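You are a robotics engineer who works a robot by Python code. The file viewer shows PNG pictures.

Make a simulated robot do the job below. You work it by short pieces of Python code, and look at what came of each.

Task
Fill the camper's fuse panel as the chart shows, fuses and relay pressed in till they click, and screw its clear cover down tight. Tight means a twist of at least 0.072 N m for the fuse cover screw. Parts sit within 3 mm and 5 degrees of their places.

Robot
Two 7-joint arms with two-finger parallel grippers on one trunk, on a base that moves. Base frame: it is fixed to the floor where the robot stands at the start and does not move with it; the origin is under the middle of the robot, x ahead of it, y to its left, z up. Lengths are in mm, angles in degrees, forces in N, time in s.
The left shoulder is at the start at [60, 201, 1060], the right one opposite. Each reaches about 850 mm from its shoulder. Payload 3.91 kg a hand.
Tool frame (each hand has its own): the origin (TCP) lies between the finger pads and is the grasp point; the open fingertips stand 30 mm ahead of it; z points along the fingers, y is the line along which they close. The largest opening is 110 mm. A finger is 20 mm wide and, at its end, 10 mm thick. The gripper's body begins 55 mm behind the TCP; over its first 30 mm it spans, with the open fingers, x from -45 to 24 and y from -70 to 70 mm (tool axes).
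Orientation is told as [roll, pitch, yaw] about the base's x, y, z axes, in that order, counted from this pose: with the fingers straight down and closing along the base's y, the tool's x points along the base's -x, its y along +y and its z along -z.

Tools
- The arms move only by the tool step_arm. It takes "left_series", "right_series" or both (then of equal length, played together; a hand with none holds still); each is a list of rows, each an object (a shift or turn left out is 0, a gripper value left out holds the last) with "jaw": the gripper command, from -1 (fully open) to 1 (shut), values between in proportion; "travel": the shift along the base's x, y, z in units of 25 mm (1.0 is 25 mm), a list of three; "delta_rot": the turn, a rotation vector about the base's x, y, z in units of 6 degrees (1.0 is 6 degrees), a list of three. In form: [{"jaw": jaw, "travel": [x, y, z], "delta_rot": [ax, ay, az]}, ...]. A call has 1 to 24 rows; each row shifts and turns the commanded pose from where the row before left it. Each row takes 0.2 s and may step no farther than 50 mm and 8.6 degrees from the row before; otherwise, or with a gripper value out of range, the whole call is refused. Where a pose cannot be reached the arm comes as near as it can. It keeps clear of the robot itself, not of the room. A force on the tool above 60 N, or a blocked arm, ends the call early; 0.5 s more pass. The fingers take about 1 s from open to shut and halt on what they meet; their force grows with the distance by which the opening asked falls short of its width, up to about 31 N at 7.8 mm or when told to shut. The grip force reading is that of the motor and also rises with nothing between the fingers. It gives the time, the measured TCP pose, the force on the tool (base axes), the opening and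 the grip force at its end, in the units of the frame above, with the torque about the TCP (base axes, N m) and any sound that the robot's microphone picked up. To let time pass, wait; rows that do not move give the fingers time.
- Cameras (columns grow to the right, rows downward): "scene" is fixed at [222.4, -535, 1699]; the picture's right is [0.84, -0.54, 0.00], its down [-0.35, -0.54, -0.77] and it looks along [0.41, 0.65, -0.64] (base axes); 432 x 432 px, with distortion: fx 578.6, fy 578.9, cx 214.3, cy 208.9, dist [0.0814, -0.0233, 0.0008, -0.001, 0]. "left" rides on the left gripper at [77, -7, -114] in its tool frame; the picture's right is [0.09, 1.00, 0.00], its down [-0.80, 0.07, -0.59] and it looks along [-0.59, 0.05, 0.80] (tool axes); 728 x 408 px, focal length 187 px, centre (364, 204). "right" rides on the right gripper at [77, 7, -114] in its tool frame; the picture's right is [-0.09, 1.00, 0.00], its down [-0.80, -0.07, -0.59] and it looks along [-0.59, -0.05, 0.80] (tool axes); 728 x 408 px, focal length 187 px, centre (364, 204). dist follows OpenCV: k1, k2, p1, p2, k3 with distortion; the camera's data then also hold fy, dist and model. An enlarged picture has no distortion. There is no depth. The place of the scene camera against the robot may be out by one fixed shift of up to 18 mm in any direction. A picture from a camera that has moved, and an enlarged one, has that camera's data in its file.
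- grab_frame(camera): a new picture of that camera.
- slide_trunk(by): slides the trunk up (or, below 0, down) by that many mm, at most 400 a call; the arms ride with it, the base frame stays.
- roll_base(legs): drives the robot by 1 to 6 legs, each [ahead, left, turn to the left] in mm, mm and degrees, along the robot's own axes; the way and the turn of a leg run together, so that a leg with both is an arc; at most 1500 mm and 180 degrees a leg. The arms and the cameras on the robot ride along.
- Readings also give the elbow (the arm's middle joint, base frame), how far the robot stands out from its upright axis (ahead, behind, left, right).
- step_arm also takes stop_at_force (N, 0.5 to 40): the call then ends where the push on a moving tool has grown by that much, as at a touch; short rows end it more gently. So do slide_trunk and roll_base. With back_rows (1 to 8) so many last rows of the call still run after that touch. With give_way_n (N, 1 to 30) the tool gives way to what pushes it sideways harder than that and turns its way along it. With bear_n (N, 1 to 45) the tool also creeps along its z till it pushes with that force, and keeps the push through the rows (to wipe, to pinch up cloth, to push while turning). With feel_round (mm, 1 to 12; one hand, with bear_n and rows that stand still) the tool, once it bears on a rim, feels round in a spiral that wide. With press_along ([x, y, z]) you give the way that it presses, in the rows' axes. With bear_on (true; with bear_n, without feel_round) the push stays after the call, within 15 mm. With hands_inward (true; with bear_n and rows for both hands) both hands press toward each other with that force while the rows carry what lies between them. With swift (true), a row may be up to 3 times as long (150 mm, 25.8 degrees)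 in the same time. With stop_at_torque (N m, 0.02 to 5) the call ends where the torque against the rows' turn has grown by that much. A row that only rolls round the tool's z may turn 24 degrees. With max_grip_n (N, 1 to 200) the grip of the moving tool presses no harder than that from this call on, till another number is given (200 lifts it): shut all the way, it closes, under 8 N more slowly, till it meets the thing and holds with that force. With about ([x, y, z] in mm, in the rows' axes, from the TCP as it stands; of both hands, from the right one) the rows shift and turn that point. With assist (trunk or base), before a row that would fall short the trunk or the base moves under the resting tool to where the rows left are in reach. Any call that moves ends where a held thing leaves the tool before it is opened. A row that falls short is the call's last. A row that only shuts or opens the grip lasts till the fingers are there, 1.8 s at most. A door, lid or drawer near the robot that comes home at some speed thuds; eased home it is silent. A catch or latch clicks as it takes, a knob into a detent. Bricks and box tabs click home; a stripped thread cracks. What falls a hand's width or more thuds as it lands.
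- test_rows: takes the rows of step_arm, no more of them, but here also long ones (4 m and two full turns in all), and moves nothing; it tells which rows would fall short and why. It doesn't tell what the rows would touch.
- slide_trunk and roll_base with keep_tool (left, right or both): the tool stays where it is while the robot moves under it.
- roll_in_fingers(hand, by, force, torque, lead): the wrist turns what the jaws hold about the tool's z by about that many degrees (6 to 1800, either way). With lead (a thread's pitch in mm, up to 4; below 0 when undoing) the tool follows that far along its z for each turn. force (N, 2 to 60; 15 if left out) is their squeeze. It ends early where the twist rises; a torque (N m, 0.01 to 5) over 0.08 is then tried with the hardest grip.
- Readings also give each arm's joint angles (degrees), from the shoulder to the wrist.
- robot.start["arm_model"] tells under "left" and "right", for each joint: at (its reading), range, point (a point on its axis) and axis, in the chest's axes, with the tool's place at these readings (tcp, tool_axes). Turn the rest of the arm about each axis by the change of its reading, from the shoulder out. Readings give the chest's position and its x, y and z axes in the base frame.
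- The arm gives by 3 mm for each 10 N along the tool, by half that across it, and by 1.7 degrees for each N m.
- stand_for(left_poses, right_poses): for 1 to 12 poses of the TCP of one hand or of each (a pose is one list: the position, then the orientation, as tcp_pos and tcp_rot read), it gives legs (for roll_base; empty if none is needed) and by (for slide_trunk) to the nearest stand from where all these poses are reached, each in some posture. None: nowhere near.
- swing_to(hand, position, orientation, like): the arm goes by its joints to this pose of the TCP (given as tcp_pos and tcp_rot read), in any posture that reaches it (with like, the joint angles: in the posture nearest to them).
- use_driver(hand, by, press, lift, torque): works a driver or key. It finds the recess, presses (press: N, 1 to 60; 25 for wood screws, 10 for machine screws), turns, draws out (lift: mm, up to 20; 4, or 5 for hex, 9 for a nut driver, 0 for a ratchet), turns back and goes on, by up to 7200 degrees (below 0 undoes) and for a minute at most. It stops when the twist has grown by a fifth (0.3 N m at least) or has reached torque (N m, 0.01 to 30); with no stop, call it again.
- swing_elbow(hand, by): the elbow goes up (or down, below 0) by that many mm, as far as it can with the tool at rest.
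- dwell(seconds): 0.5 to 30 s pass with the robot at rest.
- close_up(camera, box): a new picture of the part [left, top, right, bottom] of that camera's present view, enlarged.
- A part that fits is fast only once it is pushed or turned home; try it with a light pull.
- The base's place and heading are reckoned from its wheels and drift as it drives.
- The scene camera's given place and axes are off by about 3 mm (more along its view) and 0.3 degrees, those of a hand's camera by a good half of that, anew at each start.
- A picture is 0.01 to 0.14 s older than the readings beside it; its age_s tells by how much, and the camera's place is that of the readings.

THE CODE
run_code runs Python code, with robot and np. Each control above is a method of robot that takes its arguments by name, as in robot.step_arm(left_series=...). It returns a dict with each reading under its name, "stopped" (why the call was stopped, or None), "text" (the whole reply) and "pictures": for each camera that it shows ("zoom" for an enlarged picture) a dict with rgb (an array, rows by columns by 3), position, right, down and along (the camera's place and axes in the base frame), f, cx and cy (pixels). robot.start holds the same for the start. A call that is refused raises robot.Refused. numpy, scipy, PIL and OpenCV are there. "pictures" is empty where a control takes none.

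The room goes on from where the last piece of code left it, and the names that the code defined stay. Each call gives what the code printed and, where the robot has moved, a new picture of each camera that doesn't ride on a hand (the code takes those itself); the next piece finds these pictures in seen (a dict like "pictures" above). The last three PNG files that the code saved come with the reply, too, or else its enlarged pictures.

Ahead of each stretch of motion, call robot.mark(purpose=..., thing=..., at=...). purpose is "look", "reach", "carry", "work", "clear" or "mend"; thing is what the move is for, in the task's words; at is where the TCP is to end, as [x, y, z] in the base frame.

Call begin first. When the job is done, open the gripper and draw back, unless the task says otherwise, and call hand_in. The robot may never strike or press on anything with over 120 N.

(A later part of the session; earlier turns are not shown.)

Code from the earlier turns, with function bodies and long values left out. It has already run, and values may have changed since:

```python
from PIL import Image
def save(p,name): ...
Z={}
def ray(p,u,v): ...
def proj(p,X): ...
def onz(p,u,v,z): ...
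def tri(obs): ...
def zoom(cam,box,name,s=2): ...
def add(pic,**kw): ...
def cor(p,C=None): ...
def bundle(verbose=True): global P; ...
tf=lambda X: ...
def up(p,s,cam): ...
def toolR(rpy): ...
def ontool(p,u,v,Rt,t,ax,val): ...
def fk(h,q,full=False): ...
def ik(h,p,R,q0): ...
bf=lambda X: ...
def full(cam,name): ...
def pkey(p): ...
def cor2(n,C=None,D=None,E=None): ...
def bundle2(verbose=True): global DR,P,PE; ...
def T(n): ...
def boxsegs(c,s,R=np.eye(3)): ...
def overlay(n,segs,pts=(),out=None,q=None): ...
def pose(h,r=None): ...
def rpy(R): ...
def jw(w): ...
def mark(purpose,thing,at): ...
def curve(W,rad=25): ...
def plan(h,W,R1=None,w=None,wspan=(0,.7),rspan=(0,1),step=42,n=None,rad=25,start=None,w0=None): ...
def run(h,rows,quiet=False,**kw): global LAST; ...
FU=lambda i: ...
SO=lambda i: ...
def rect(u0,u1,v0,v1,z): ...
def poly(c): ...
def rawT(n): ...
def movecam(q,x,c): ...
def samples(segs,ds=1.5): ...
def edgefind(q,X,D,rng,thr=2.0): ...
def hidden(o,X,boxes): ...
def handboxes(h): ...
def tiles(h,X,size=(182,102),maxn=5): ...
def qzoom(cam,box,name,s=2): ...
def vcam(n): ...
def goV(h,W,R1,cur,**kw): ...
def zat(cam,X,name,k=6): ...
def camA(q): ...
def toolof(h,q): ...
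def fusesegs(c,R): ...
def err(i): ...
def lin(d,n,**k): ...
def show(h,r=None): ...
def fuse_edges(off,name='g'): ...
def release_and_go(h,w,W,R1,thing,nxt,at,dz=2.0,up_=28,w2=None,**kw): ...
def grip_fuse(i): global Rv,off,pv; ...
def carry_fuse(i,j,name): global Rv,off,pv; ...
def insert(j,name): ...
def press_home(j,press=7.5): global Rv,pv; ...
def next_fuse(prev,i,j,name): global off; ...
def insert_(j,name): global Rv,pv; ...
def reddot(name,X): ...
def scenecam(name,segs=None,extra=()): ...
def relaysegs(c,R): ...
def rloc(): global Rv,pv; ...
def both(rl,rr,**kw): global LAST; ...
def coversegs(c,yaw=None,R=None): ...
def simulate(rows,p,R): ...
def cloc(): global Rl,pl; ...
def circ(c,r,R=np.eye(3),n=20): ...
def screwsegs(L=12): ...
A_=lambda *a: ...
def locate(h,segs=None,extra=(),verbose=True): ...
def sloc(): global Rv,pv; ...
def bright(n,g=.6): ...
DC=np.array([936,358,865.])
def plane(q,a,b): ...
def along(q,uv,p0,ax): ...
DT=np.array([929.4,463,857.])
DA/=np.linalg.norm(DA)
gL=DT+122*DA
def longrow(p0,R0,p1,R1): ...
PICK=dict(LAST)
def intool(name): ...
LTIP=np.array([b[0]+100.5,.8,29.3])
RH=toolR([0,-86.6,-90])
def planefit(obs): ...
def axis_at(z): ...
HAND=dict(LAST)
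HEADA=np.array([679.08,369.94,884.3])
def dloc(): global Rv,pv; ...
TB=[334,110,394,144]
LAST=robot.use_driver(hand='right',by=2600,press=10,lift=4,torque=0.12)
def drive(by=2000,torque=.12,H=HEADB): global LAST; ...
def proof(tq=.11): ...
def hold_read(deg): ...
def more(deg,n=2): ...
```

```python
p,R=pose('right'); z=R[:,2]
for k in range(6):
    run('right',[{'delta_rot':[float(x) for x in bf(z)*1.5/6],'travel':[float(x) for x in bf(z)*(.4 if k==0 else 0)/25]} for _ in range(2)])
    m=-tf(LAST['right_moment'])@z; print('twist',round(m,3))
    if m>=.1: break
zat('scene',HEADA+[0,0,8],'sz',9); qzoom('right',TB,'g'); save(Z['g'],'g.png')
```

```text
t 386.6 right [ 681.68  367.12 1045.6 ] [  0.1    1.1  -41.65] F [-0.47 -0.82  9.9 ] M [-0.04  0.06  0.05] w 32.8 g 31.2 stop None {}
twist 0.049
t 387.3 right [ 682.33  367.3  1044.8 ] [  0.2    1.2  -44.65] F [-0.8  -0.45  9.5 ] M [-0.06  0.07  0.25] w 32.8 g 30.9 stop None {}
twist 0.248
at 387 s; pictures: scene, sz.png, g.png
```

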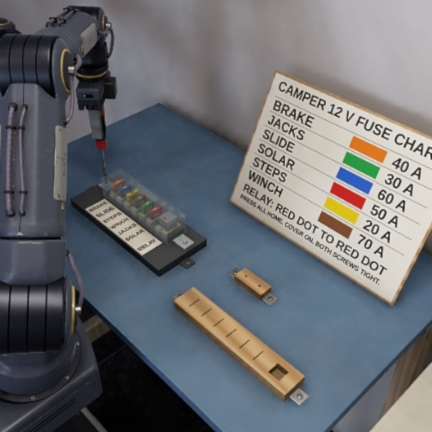

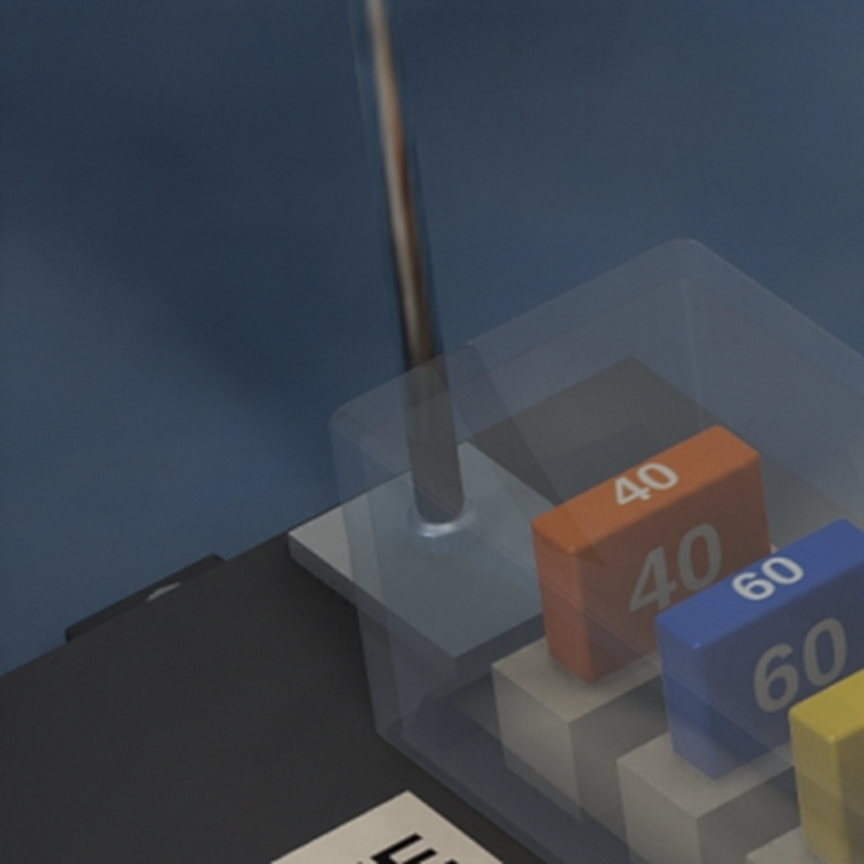

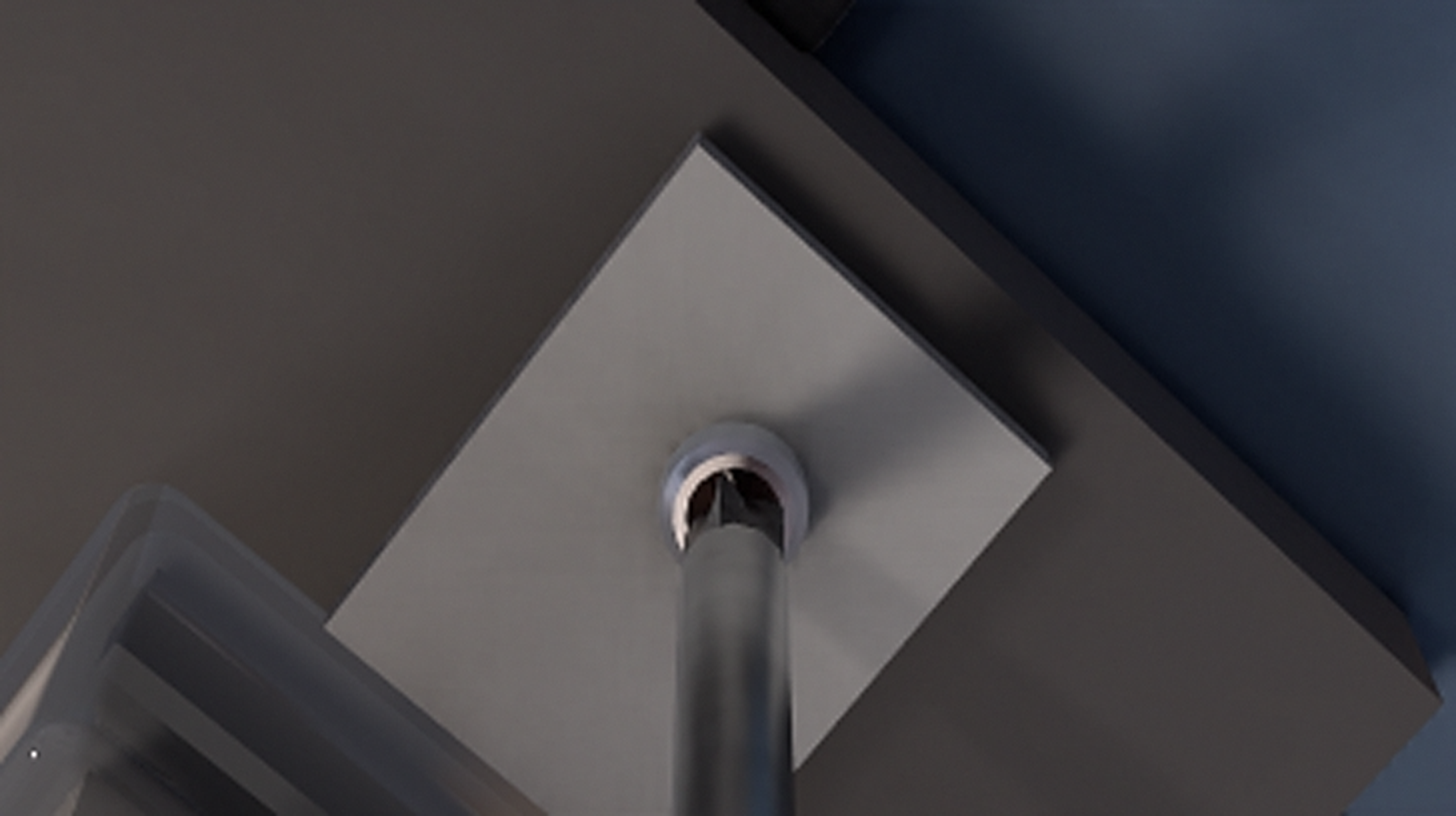

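```python
pr0,Rr0=pose('right',HAND); pl0,Rl0=pose('left',HAND)
sh=np.array([-10,256,-8.])
pr,Rr=pose('right')
rr=plan('right',[pr+[0,0,30],pr0+sh],Rr0,start=(pr-[0,0,5],Rr),n=11,rspan=(.3,1),rad=10)
rr[0]['delta_rot'][2]+=2/6
rl=[{}]*7+plan('left',[pl0+sh+[0,60,0],pl0+sh],RH,n=10)
tx=robot.test_rows(left_series=rl,right_series=rr+[{}]*6)['text']; print(tx); assert tx.startswith('every')
mark('carry','screwdriver',pr0+sh)
both(rl,rr); print(pl0+sh,pr0+sh)
qzoom('right',[254,115,474,238],'g'); bright('g',.7); save(Z['g'],'g.png')
qzoom('left',[243,0,485,136],'g1'); qzoom('left',[243,100,485,236],'g2')
Image.fromarray(np.hstack([Z[n]['rgb'][:,520:960] for n in('Lg1','g1','Lg','g2')])).save('x.png')
zat('scene',HEADA+[0,0,8],'sz',9);
```

```text
every row is in reach
t 390.9 left [ 682.02  396.74 1072.5 ] [ -0.   -86.7  -89.95] F [-0.2   0.55 -0.6 ] M [0.   0.   0.02] w 45.3 g 0.1 stop None {}
t 390.9 right [ 683.02  374.3  1122.4 ] [ -0.1    0.   -88.55] F [-0.06 -0.8  -0.7 ] M [-0.03  0.06  0.  ] w 32.8 g 31.1 stop None {}
[ 682.21  398.66 1071.3 ] [ 681.74  372.95 1121.8 ]
at 391 s; pictures: scene, g.png, x.png, sz.png
```

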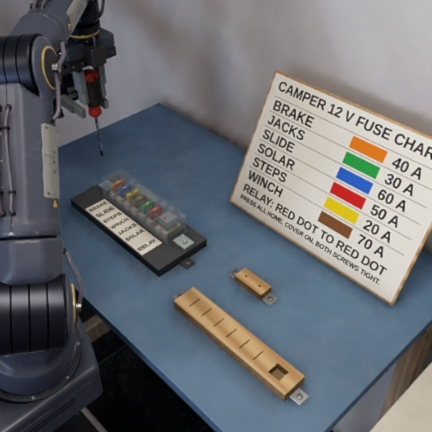

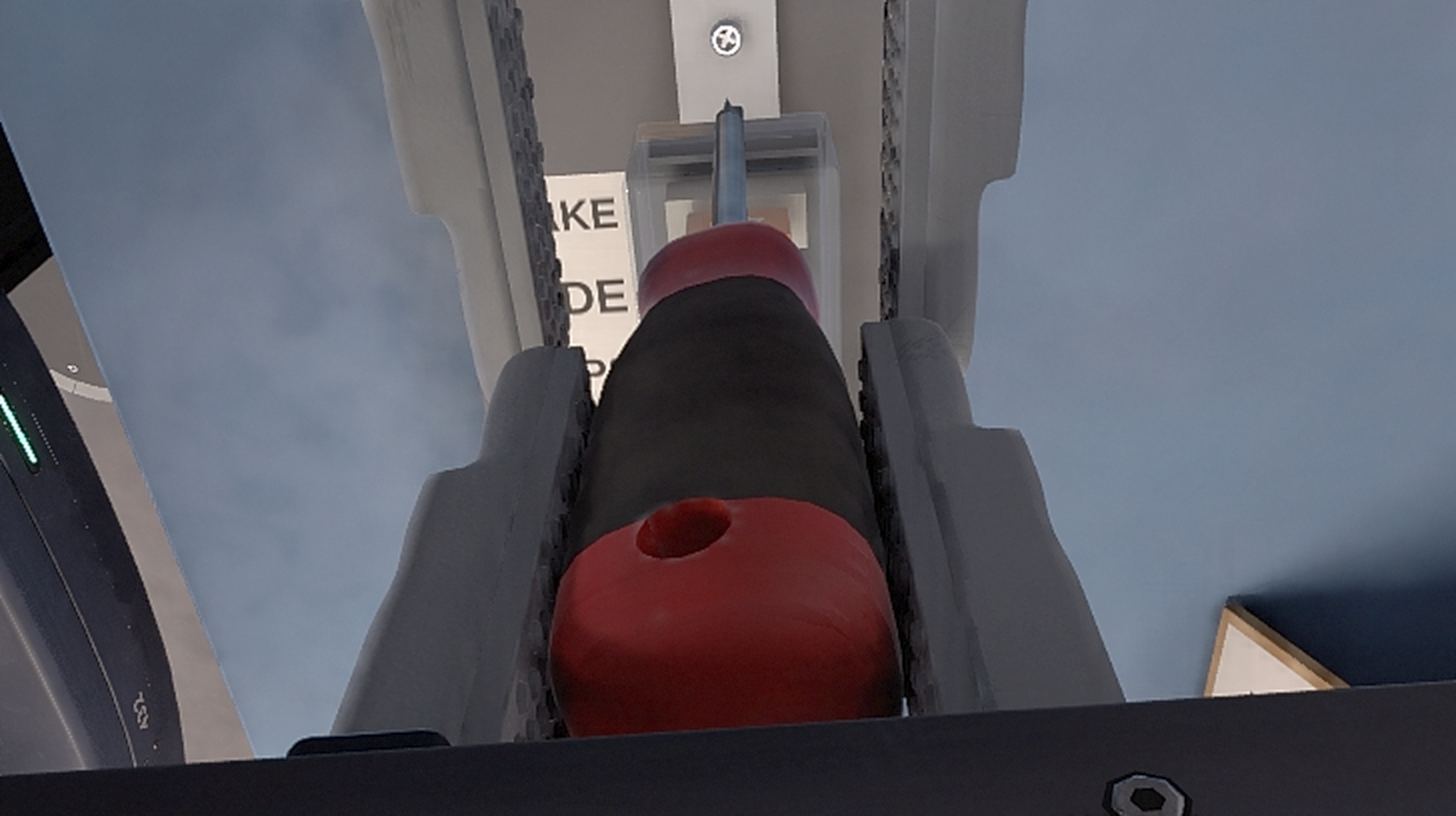

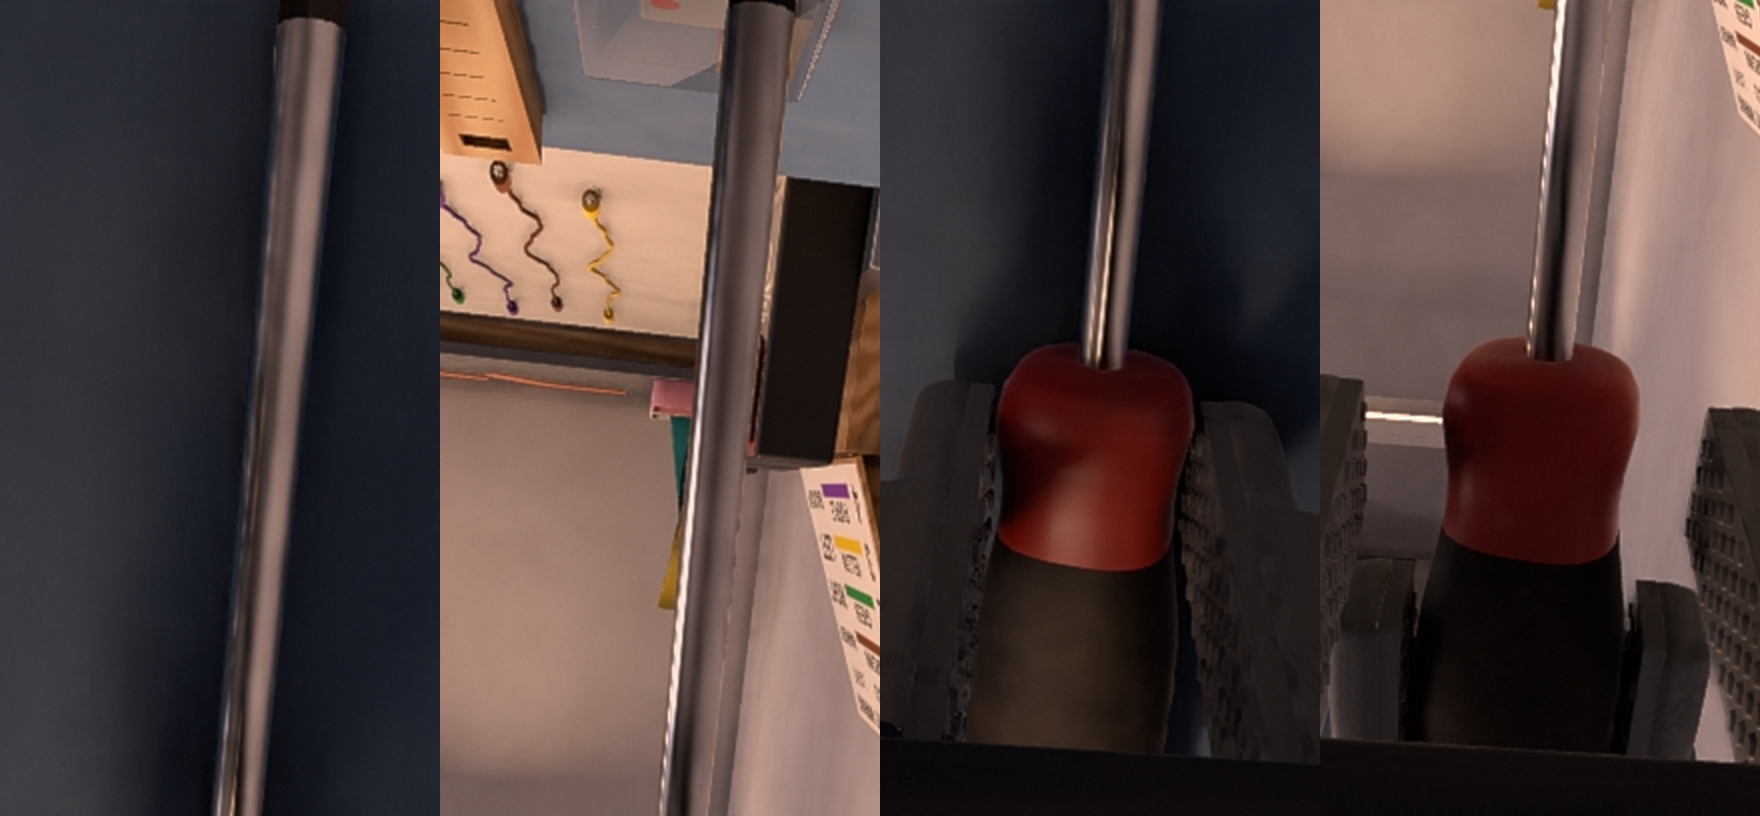

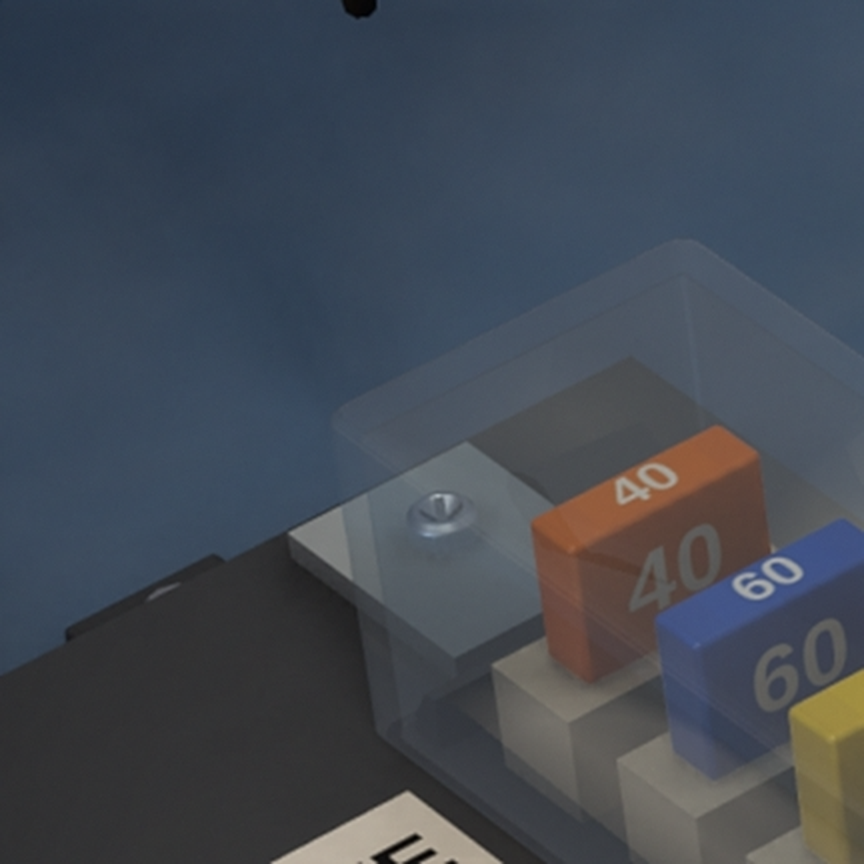

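```python
run('left',lin([1.1,.5,-.8],1)+[{'jaw':1.0}]); show('right')
assert 24<LAST['left_grip_width']<29 and LAST['left_grasp_force']>28
REST_R=np.array([610,-90,1150.])
mark('clear','screwdriver',REST_R)
run('right',[{'jaw':jw(50)}])
pr,Rr=pose('right'); pl,Rl=pose('left'); pp,Rp=pose('left',PICK)
rr=plan('right',[pr+[0,-90,22],REST_R],w=110,wspan=(.3,.9),n=18)
rl=plan('left',[pp+[0,0,150],pp+[0,0,9]],Rp,rad=60,rspan=(.06,.86),n=18)
for p,R in simulate(rl,pl,Rl): print(p+R@LTIP,end=' ')
rl=[{}]*6+rl; rr=rr+[{}]*6
tx=robot.test_rows(left_series=rl,right_series=rr)['text']; print(tx)
qzoom('left',[243,0,485,136],'g1'); qzoom('left',[243,100,485,236],'g2')
Image.fromarray(np.hstack([Z[n]['rgb'][:,520:960] for n in('Lg1','g1','Lg','g2')])).save('x.png')
```

```text
t 392.1 left [ 682.33  398.82 1071.9 ] [ -2.5  -86.9  -87.25] F [0.31 1.06 0.2 ] M [ 0.   -0.03  0.02] w 26.8 g 31.5 stop None {}
t 392.1 right [ 682.9   374.22 1122.5 ] [ -0.2   -0.1  -88.55] F [ 1.16 -1.35 -0.8 ] M [0.01 0.03 0.02] w 32.8 g 31.2 stop None {}
t 392.9 right [ 683.59  373.57 1122.2 ] [ -0.3   -0.1  -88.45] F [ 0.14 -0.33 -0.1 ] M [ 0.02 -0.04  0.01] w 50.0 g 0.0 stop None {'left_mean force': [0.33, 0.12, -0.17], 'right_mean force': [0.03, -0.36, -0.5]}
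[686.08 375.24 950.71] [695.28 380.18 948.34] [709.72 386.88 945.48] [728.65 394.62 942.86] [751.31 403.07 941.11] [776.94 411.82 940.71] [804.8  420.4  942.01] [834.14 428.29 945.14] [864.24 435.05 950.01] [893.92 440.42 954.25] [917.63 445.2  947.85] [929.08 450.56 932.94] [931.5  455.85 917.19] [930.99 459.99 903.26] [930.55 462.67 891.58] [930.38 463.53 879.5 ] [930.38 463.53 869.71] [930.38 463.53 866.27] every row is in reach
at 393 s; pictures: scene, x.png
```

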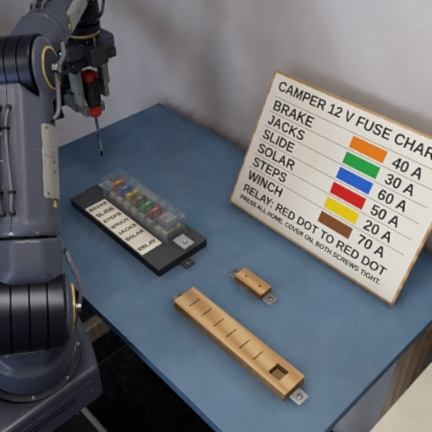

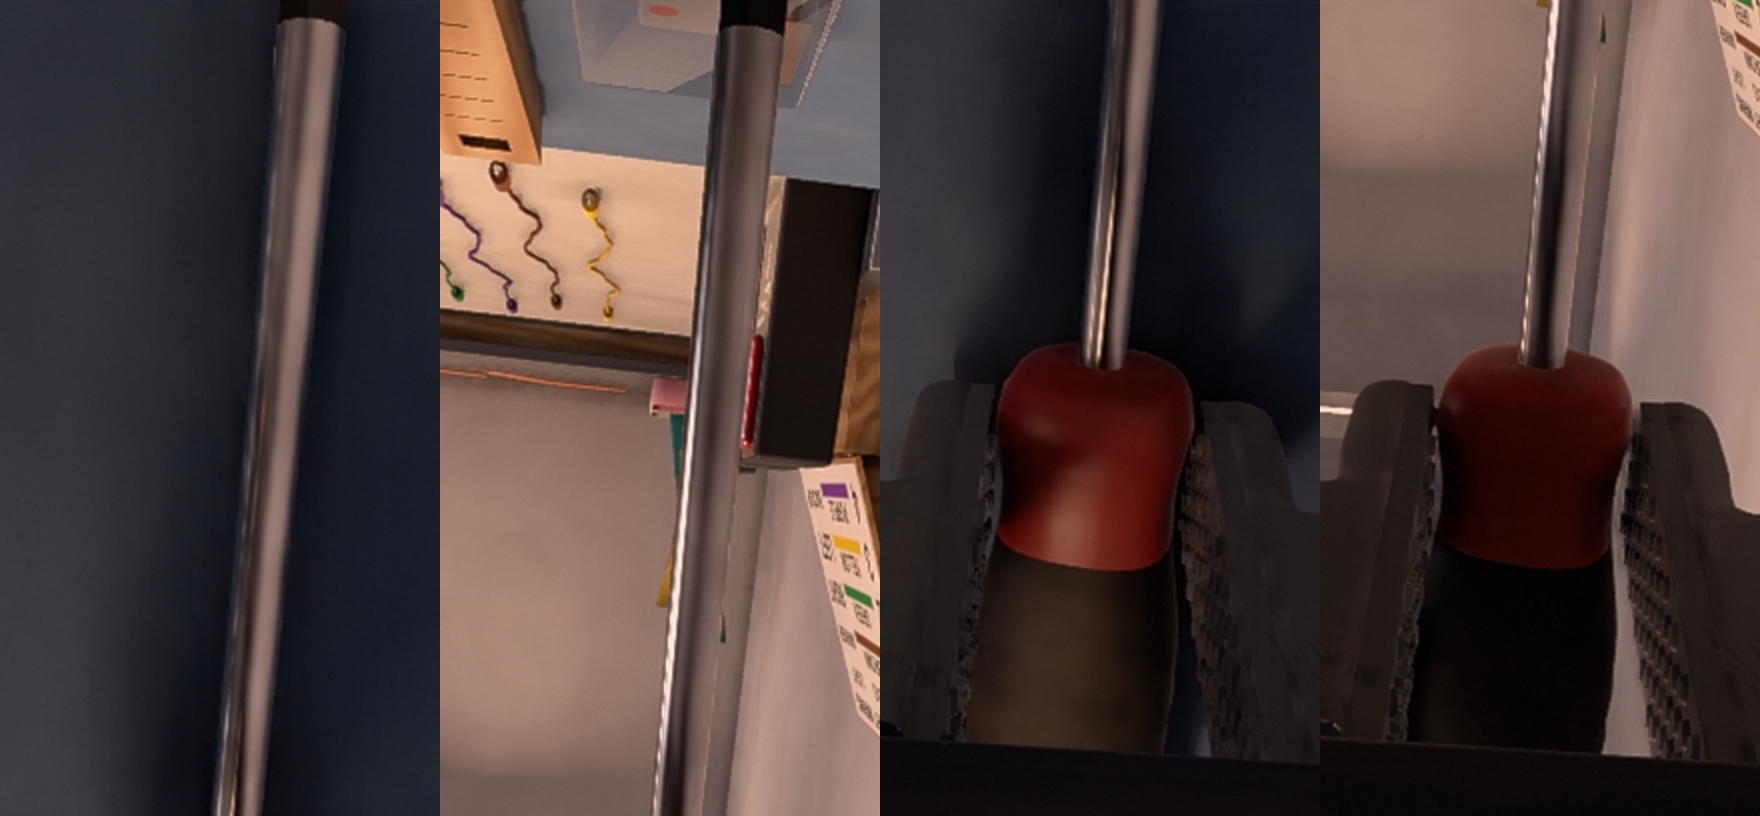

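```python
assert tx.startswith('every')
mark('carry','screwdriver',pp)
both(rl,rr); pl,Rl=pose('left'); print(pl-pp,rpy(Rl)-rpy(Rp))
assert not LAST['stopped']
run('left',lin([0,0,pp[2]-pl[2]-2.5],5),stop_at_force=3)
pl,Rl=pose('left'); print(pl-pp)
zat('scene',gL+[0,0,-10],'sz',4);
```

```text
t 398.6 left [943.09 346.27 894.2 ] [ -1.1   -0.1  -85.25] F [ 0.55 -0.31  0.  ] M [-0.02  0.01  0.03] w 26.8 g 31.2 stop None {}
t 398.6 right [ 609.21  -91.48 1151.1 ] [ -0.1    0.3  -88.25] F [ 0.24 -0.35  0.1 ] M [ 0.02  0.01 -0.02] w 109.0 g 0.1 stop None {}
[2.83 1.37 7.  ] [-0.3  0.2 -0.2]
t 400.3 left [942.83 343.98 888.8 ] [ -1.    -0.1  -85.15] F [-0.12  1.45  1.  ] M [ 0.02  0.02 -0.03] w 26.8 g 30.6 stop stopped in row 5 (left hand): the force on the tool changed by as much as was asked; the commanded pose now lies on the row's line, as far along as the tool got {}
[ 2.57 -0.92  1.6 ]
at 400 s; pictures: scene, sz.png
```

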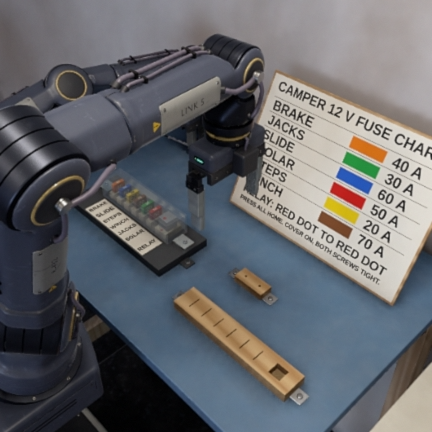

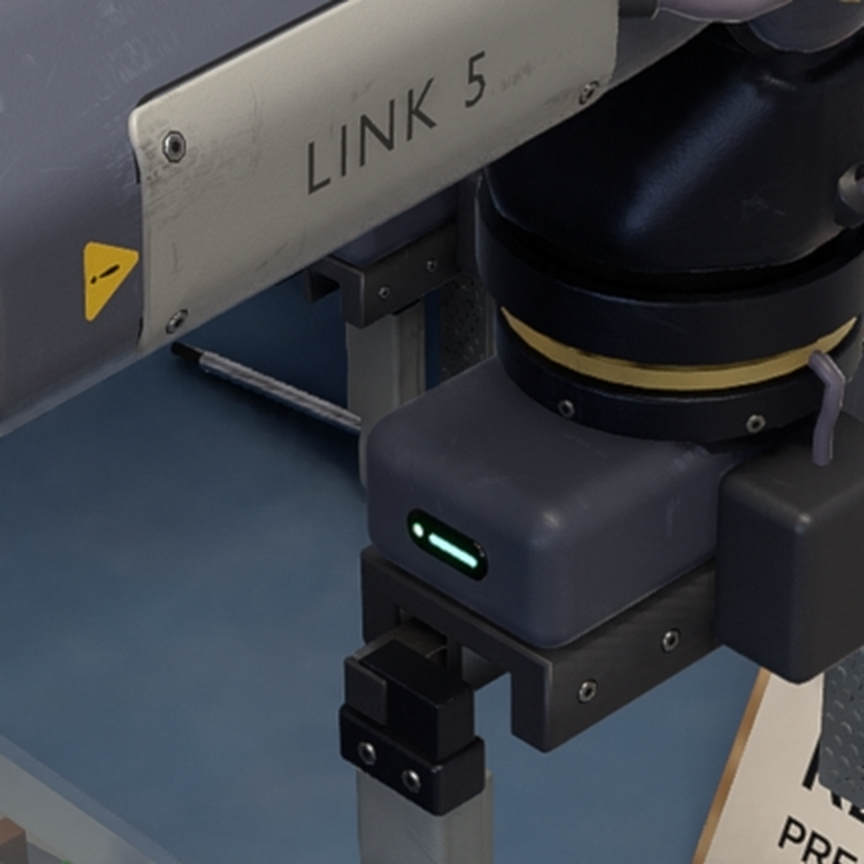

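```python
REST_L=np.array([630,440,1140.])
mark('clear','screwdriver',REST_L)
run('left',[{'jaw':jw(48)}])
run('left',plan('left',[pl+[0,0,90],REST_L],w=110,wspan=(.35,.85),rad=40))
full('left','lf'); zat('scene',A_(670,234,885),'sz',3); zat('left',DC,'d_l',3);
q=rawT('d_l'); overlay('d_l',[],[DT,DT+100*DA,DT+208*DA],q=q)
```

```text
t 401.9 left [942.6  346.88 888.4 ] [ -1.    -0.1  -85.15] F [0.29 0.96 0.  ] M [-0.   -0.01 -0.02] w 47.6 g 0.1 stop None {'left_mean force': [-0.11, -0.01, -0.01], 'right_mean force': [0.08, -0.05, -0.13]}
t 405.6 left [ 627.23  438.33 1139.4 ] [ -0.8   -0.1  -85.15] F [0.37 0.33 0.3 ] M [-0.02 -0.02  0.  ] w 109.7 g 0.1 stop None {}
at 406 s; pictures: scene, lf.png, sz.png, d_l.png
```

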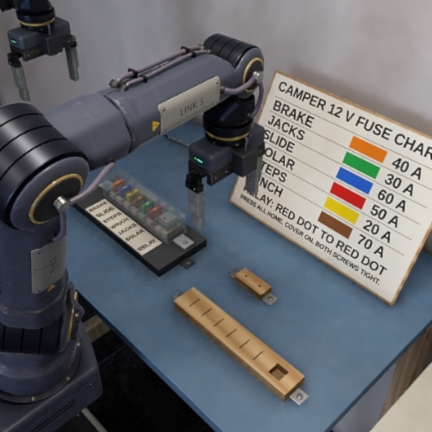

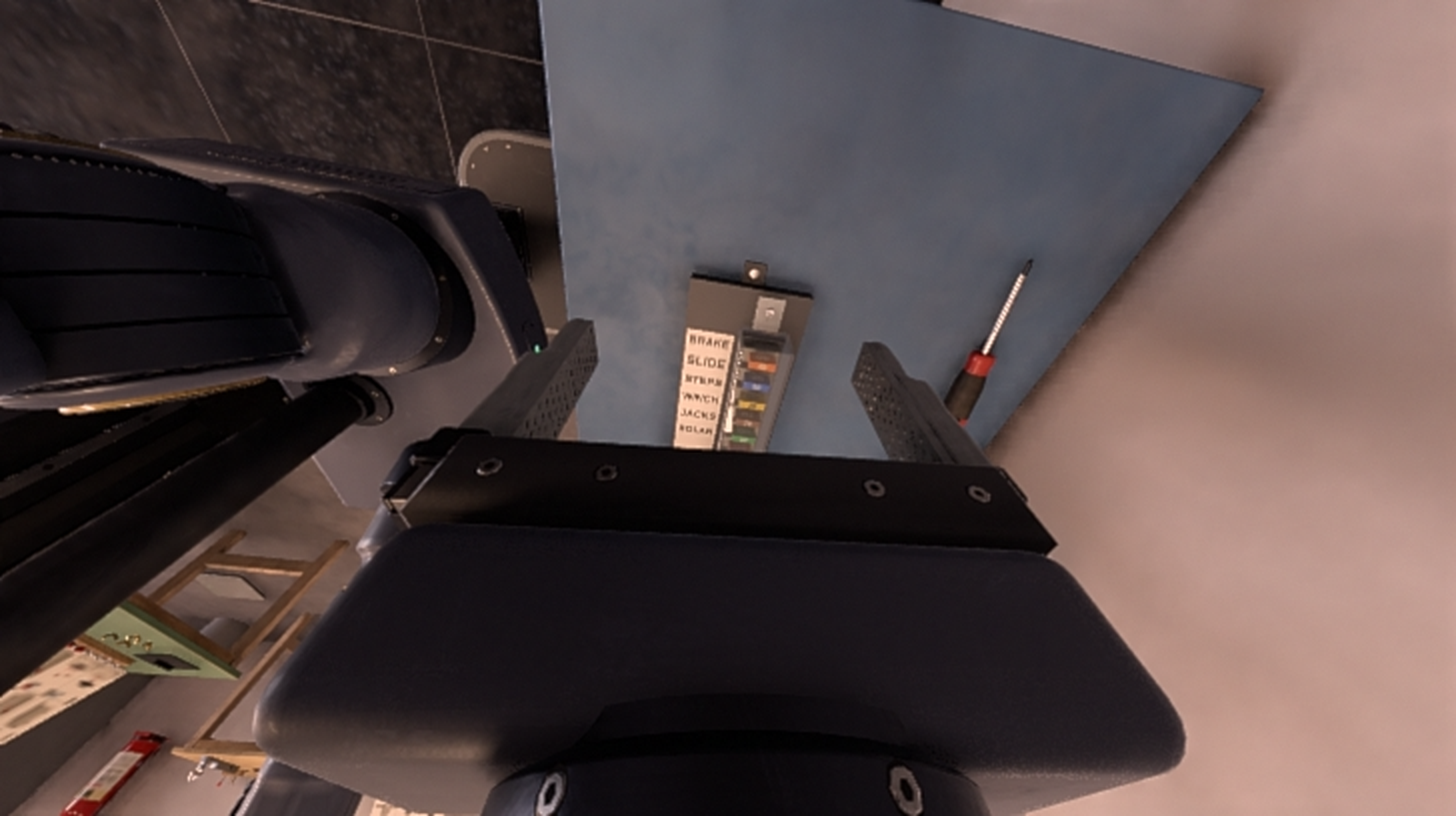

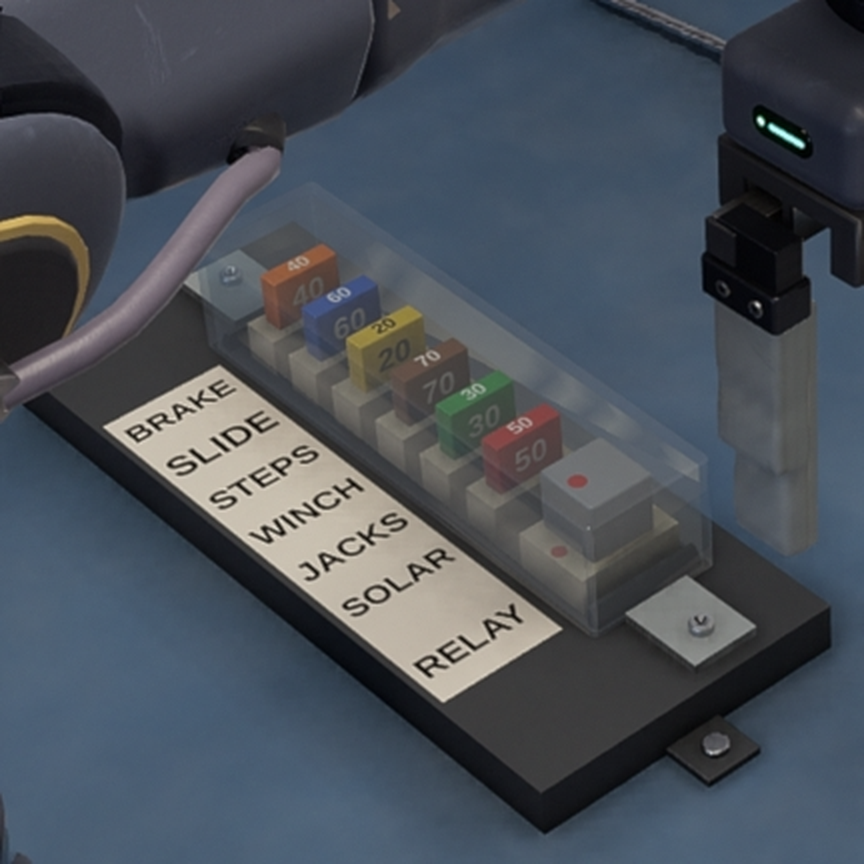

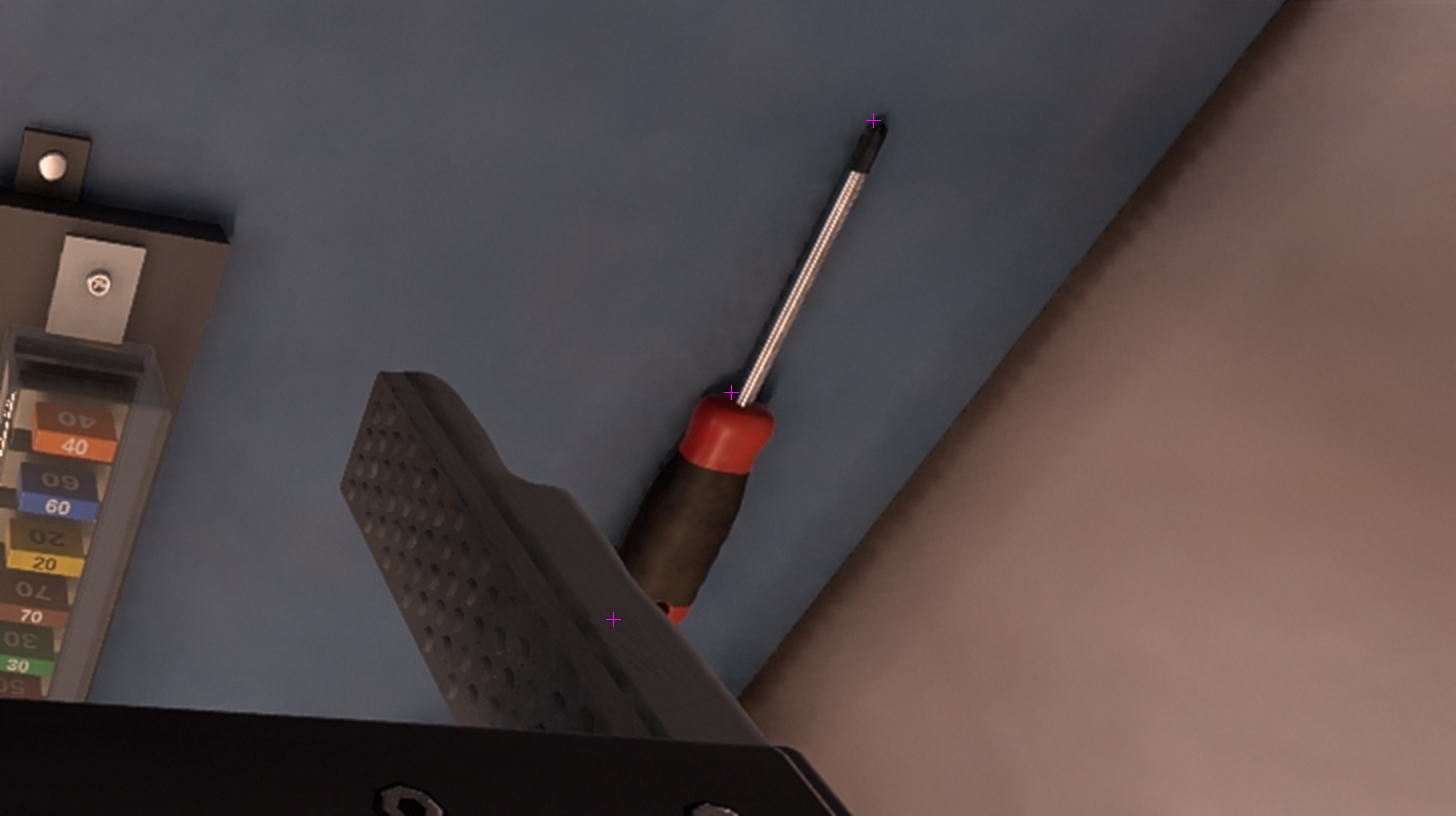

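Request:
hand_in()

```text
Handed in.
```

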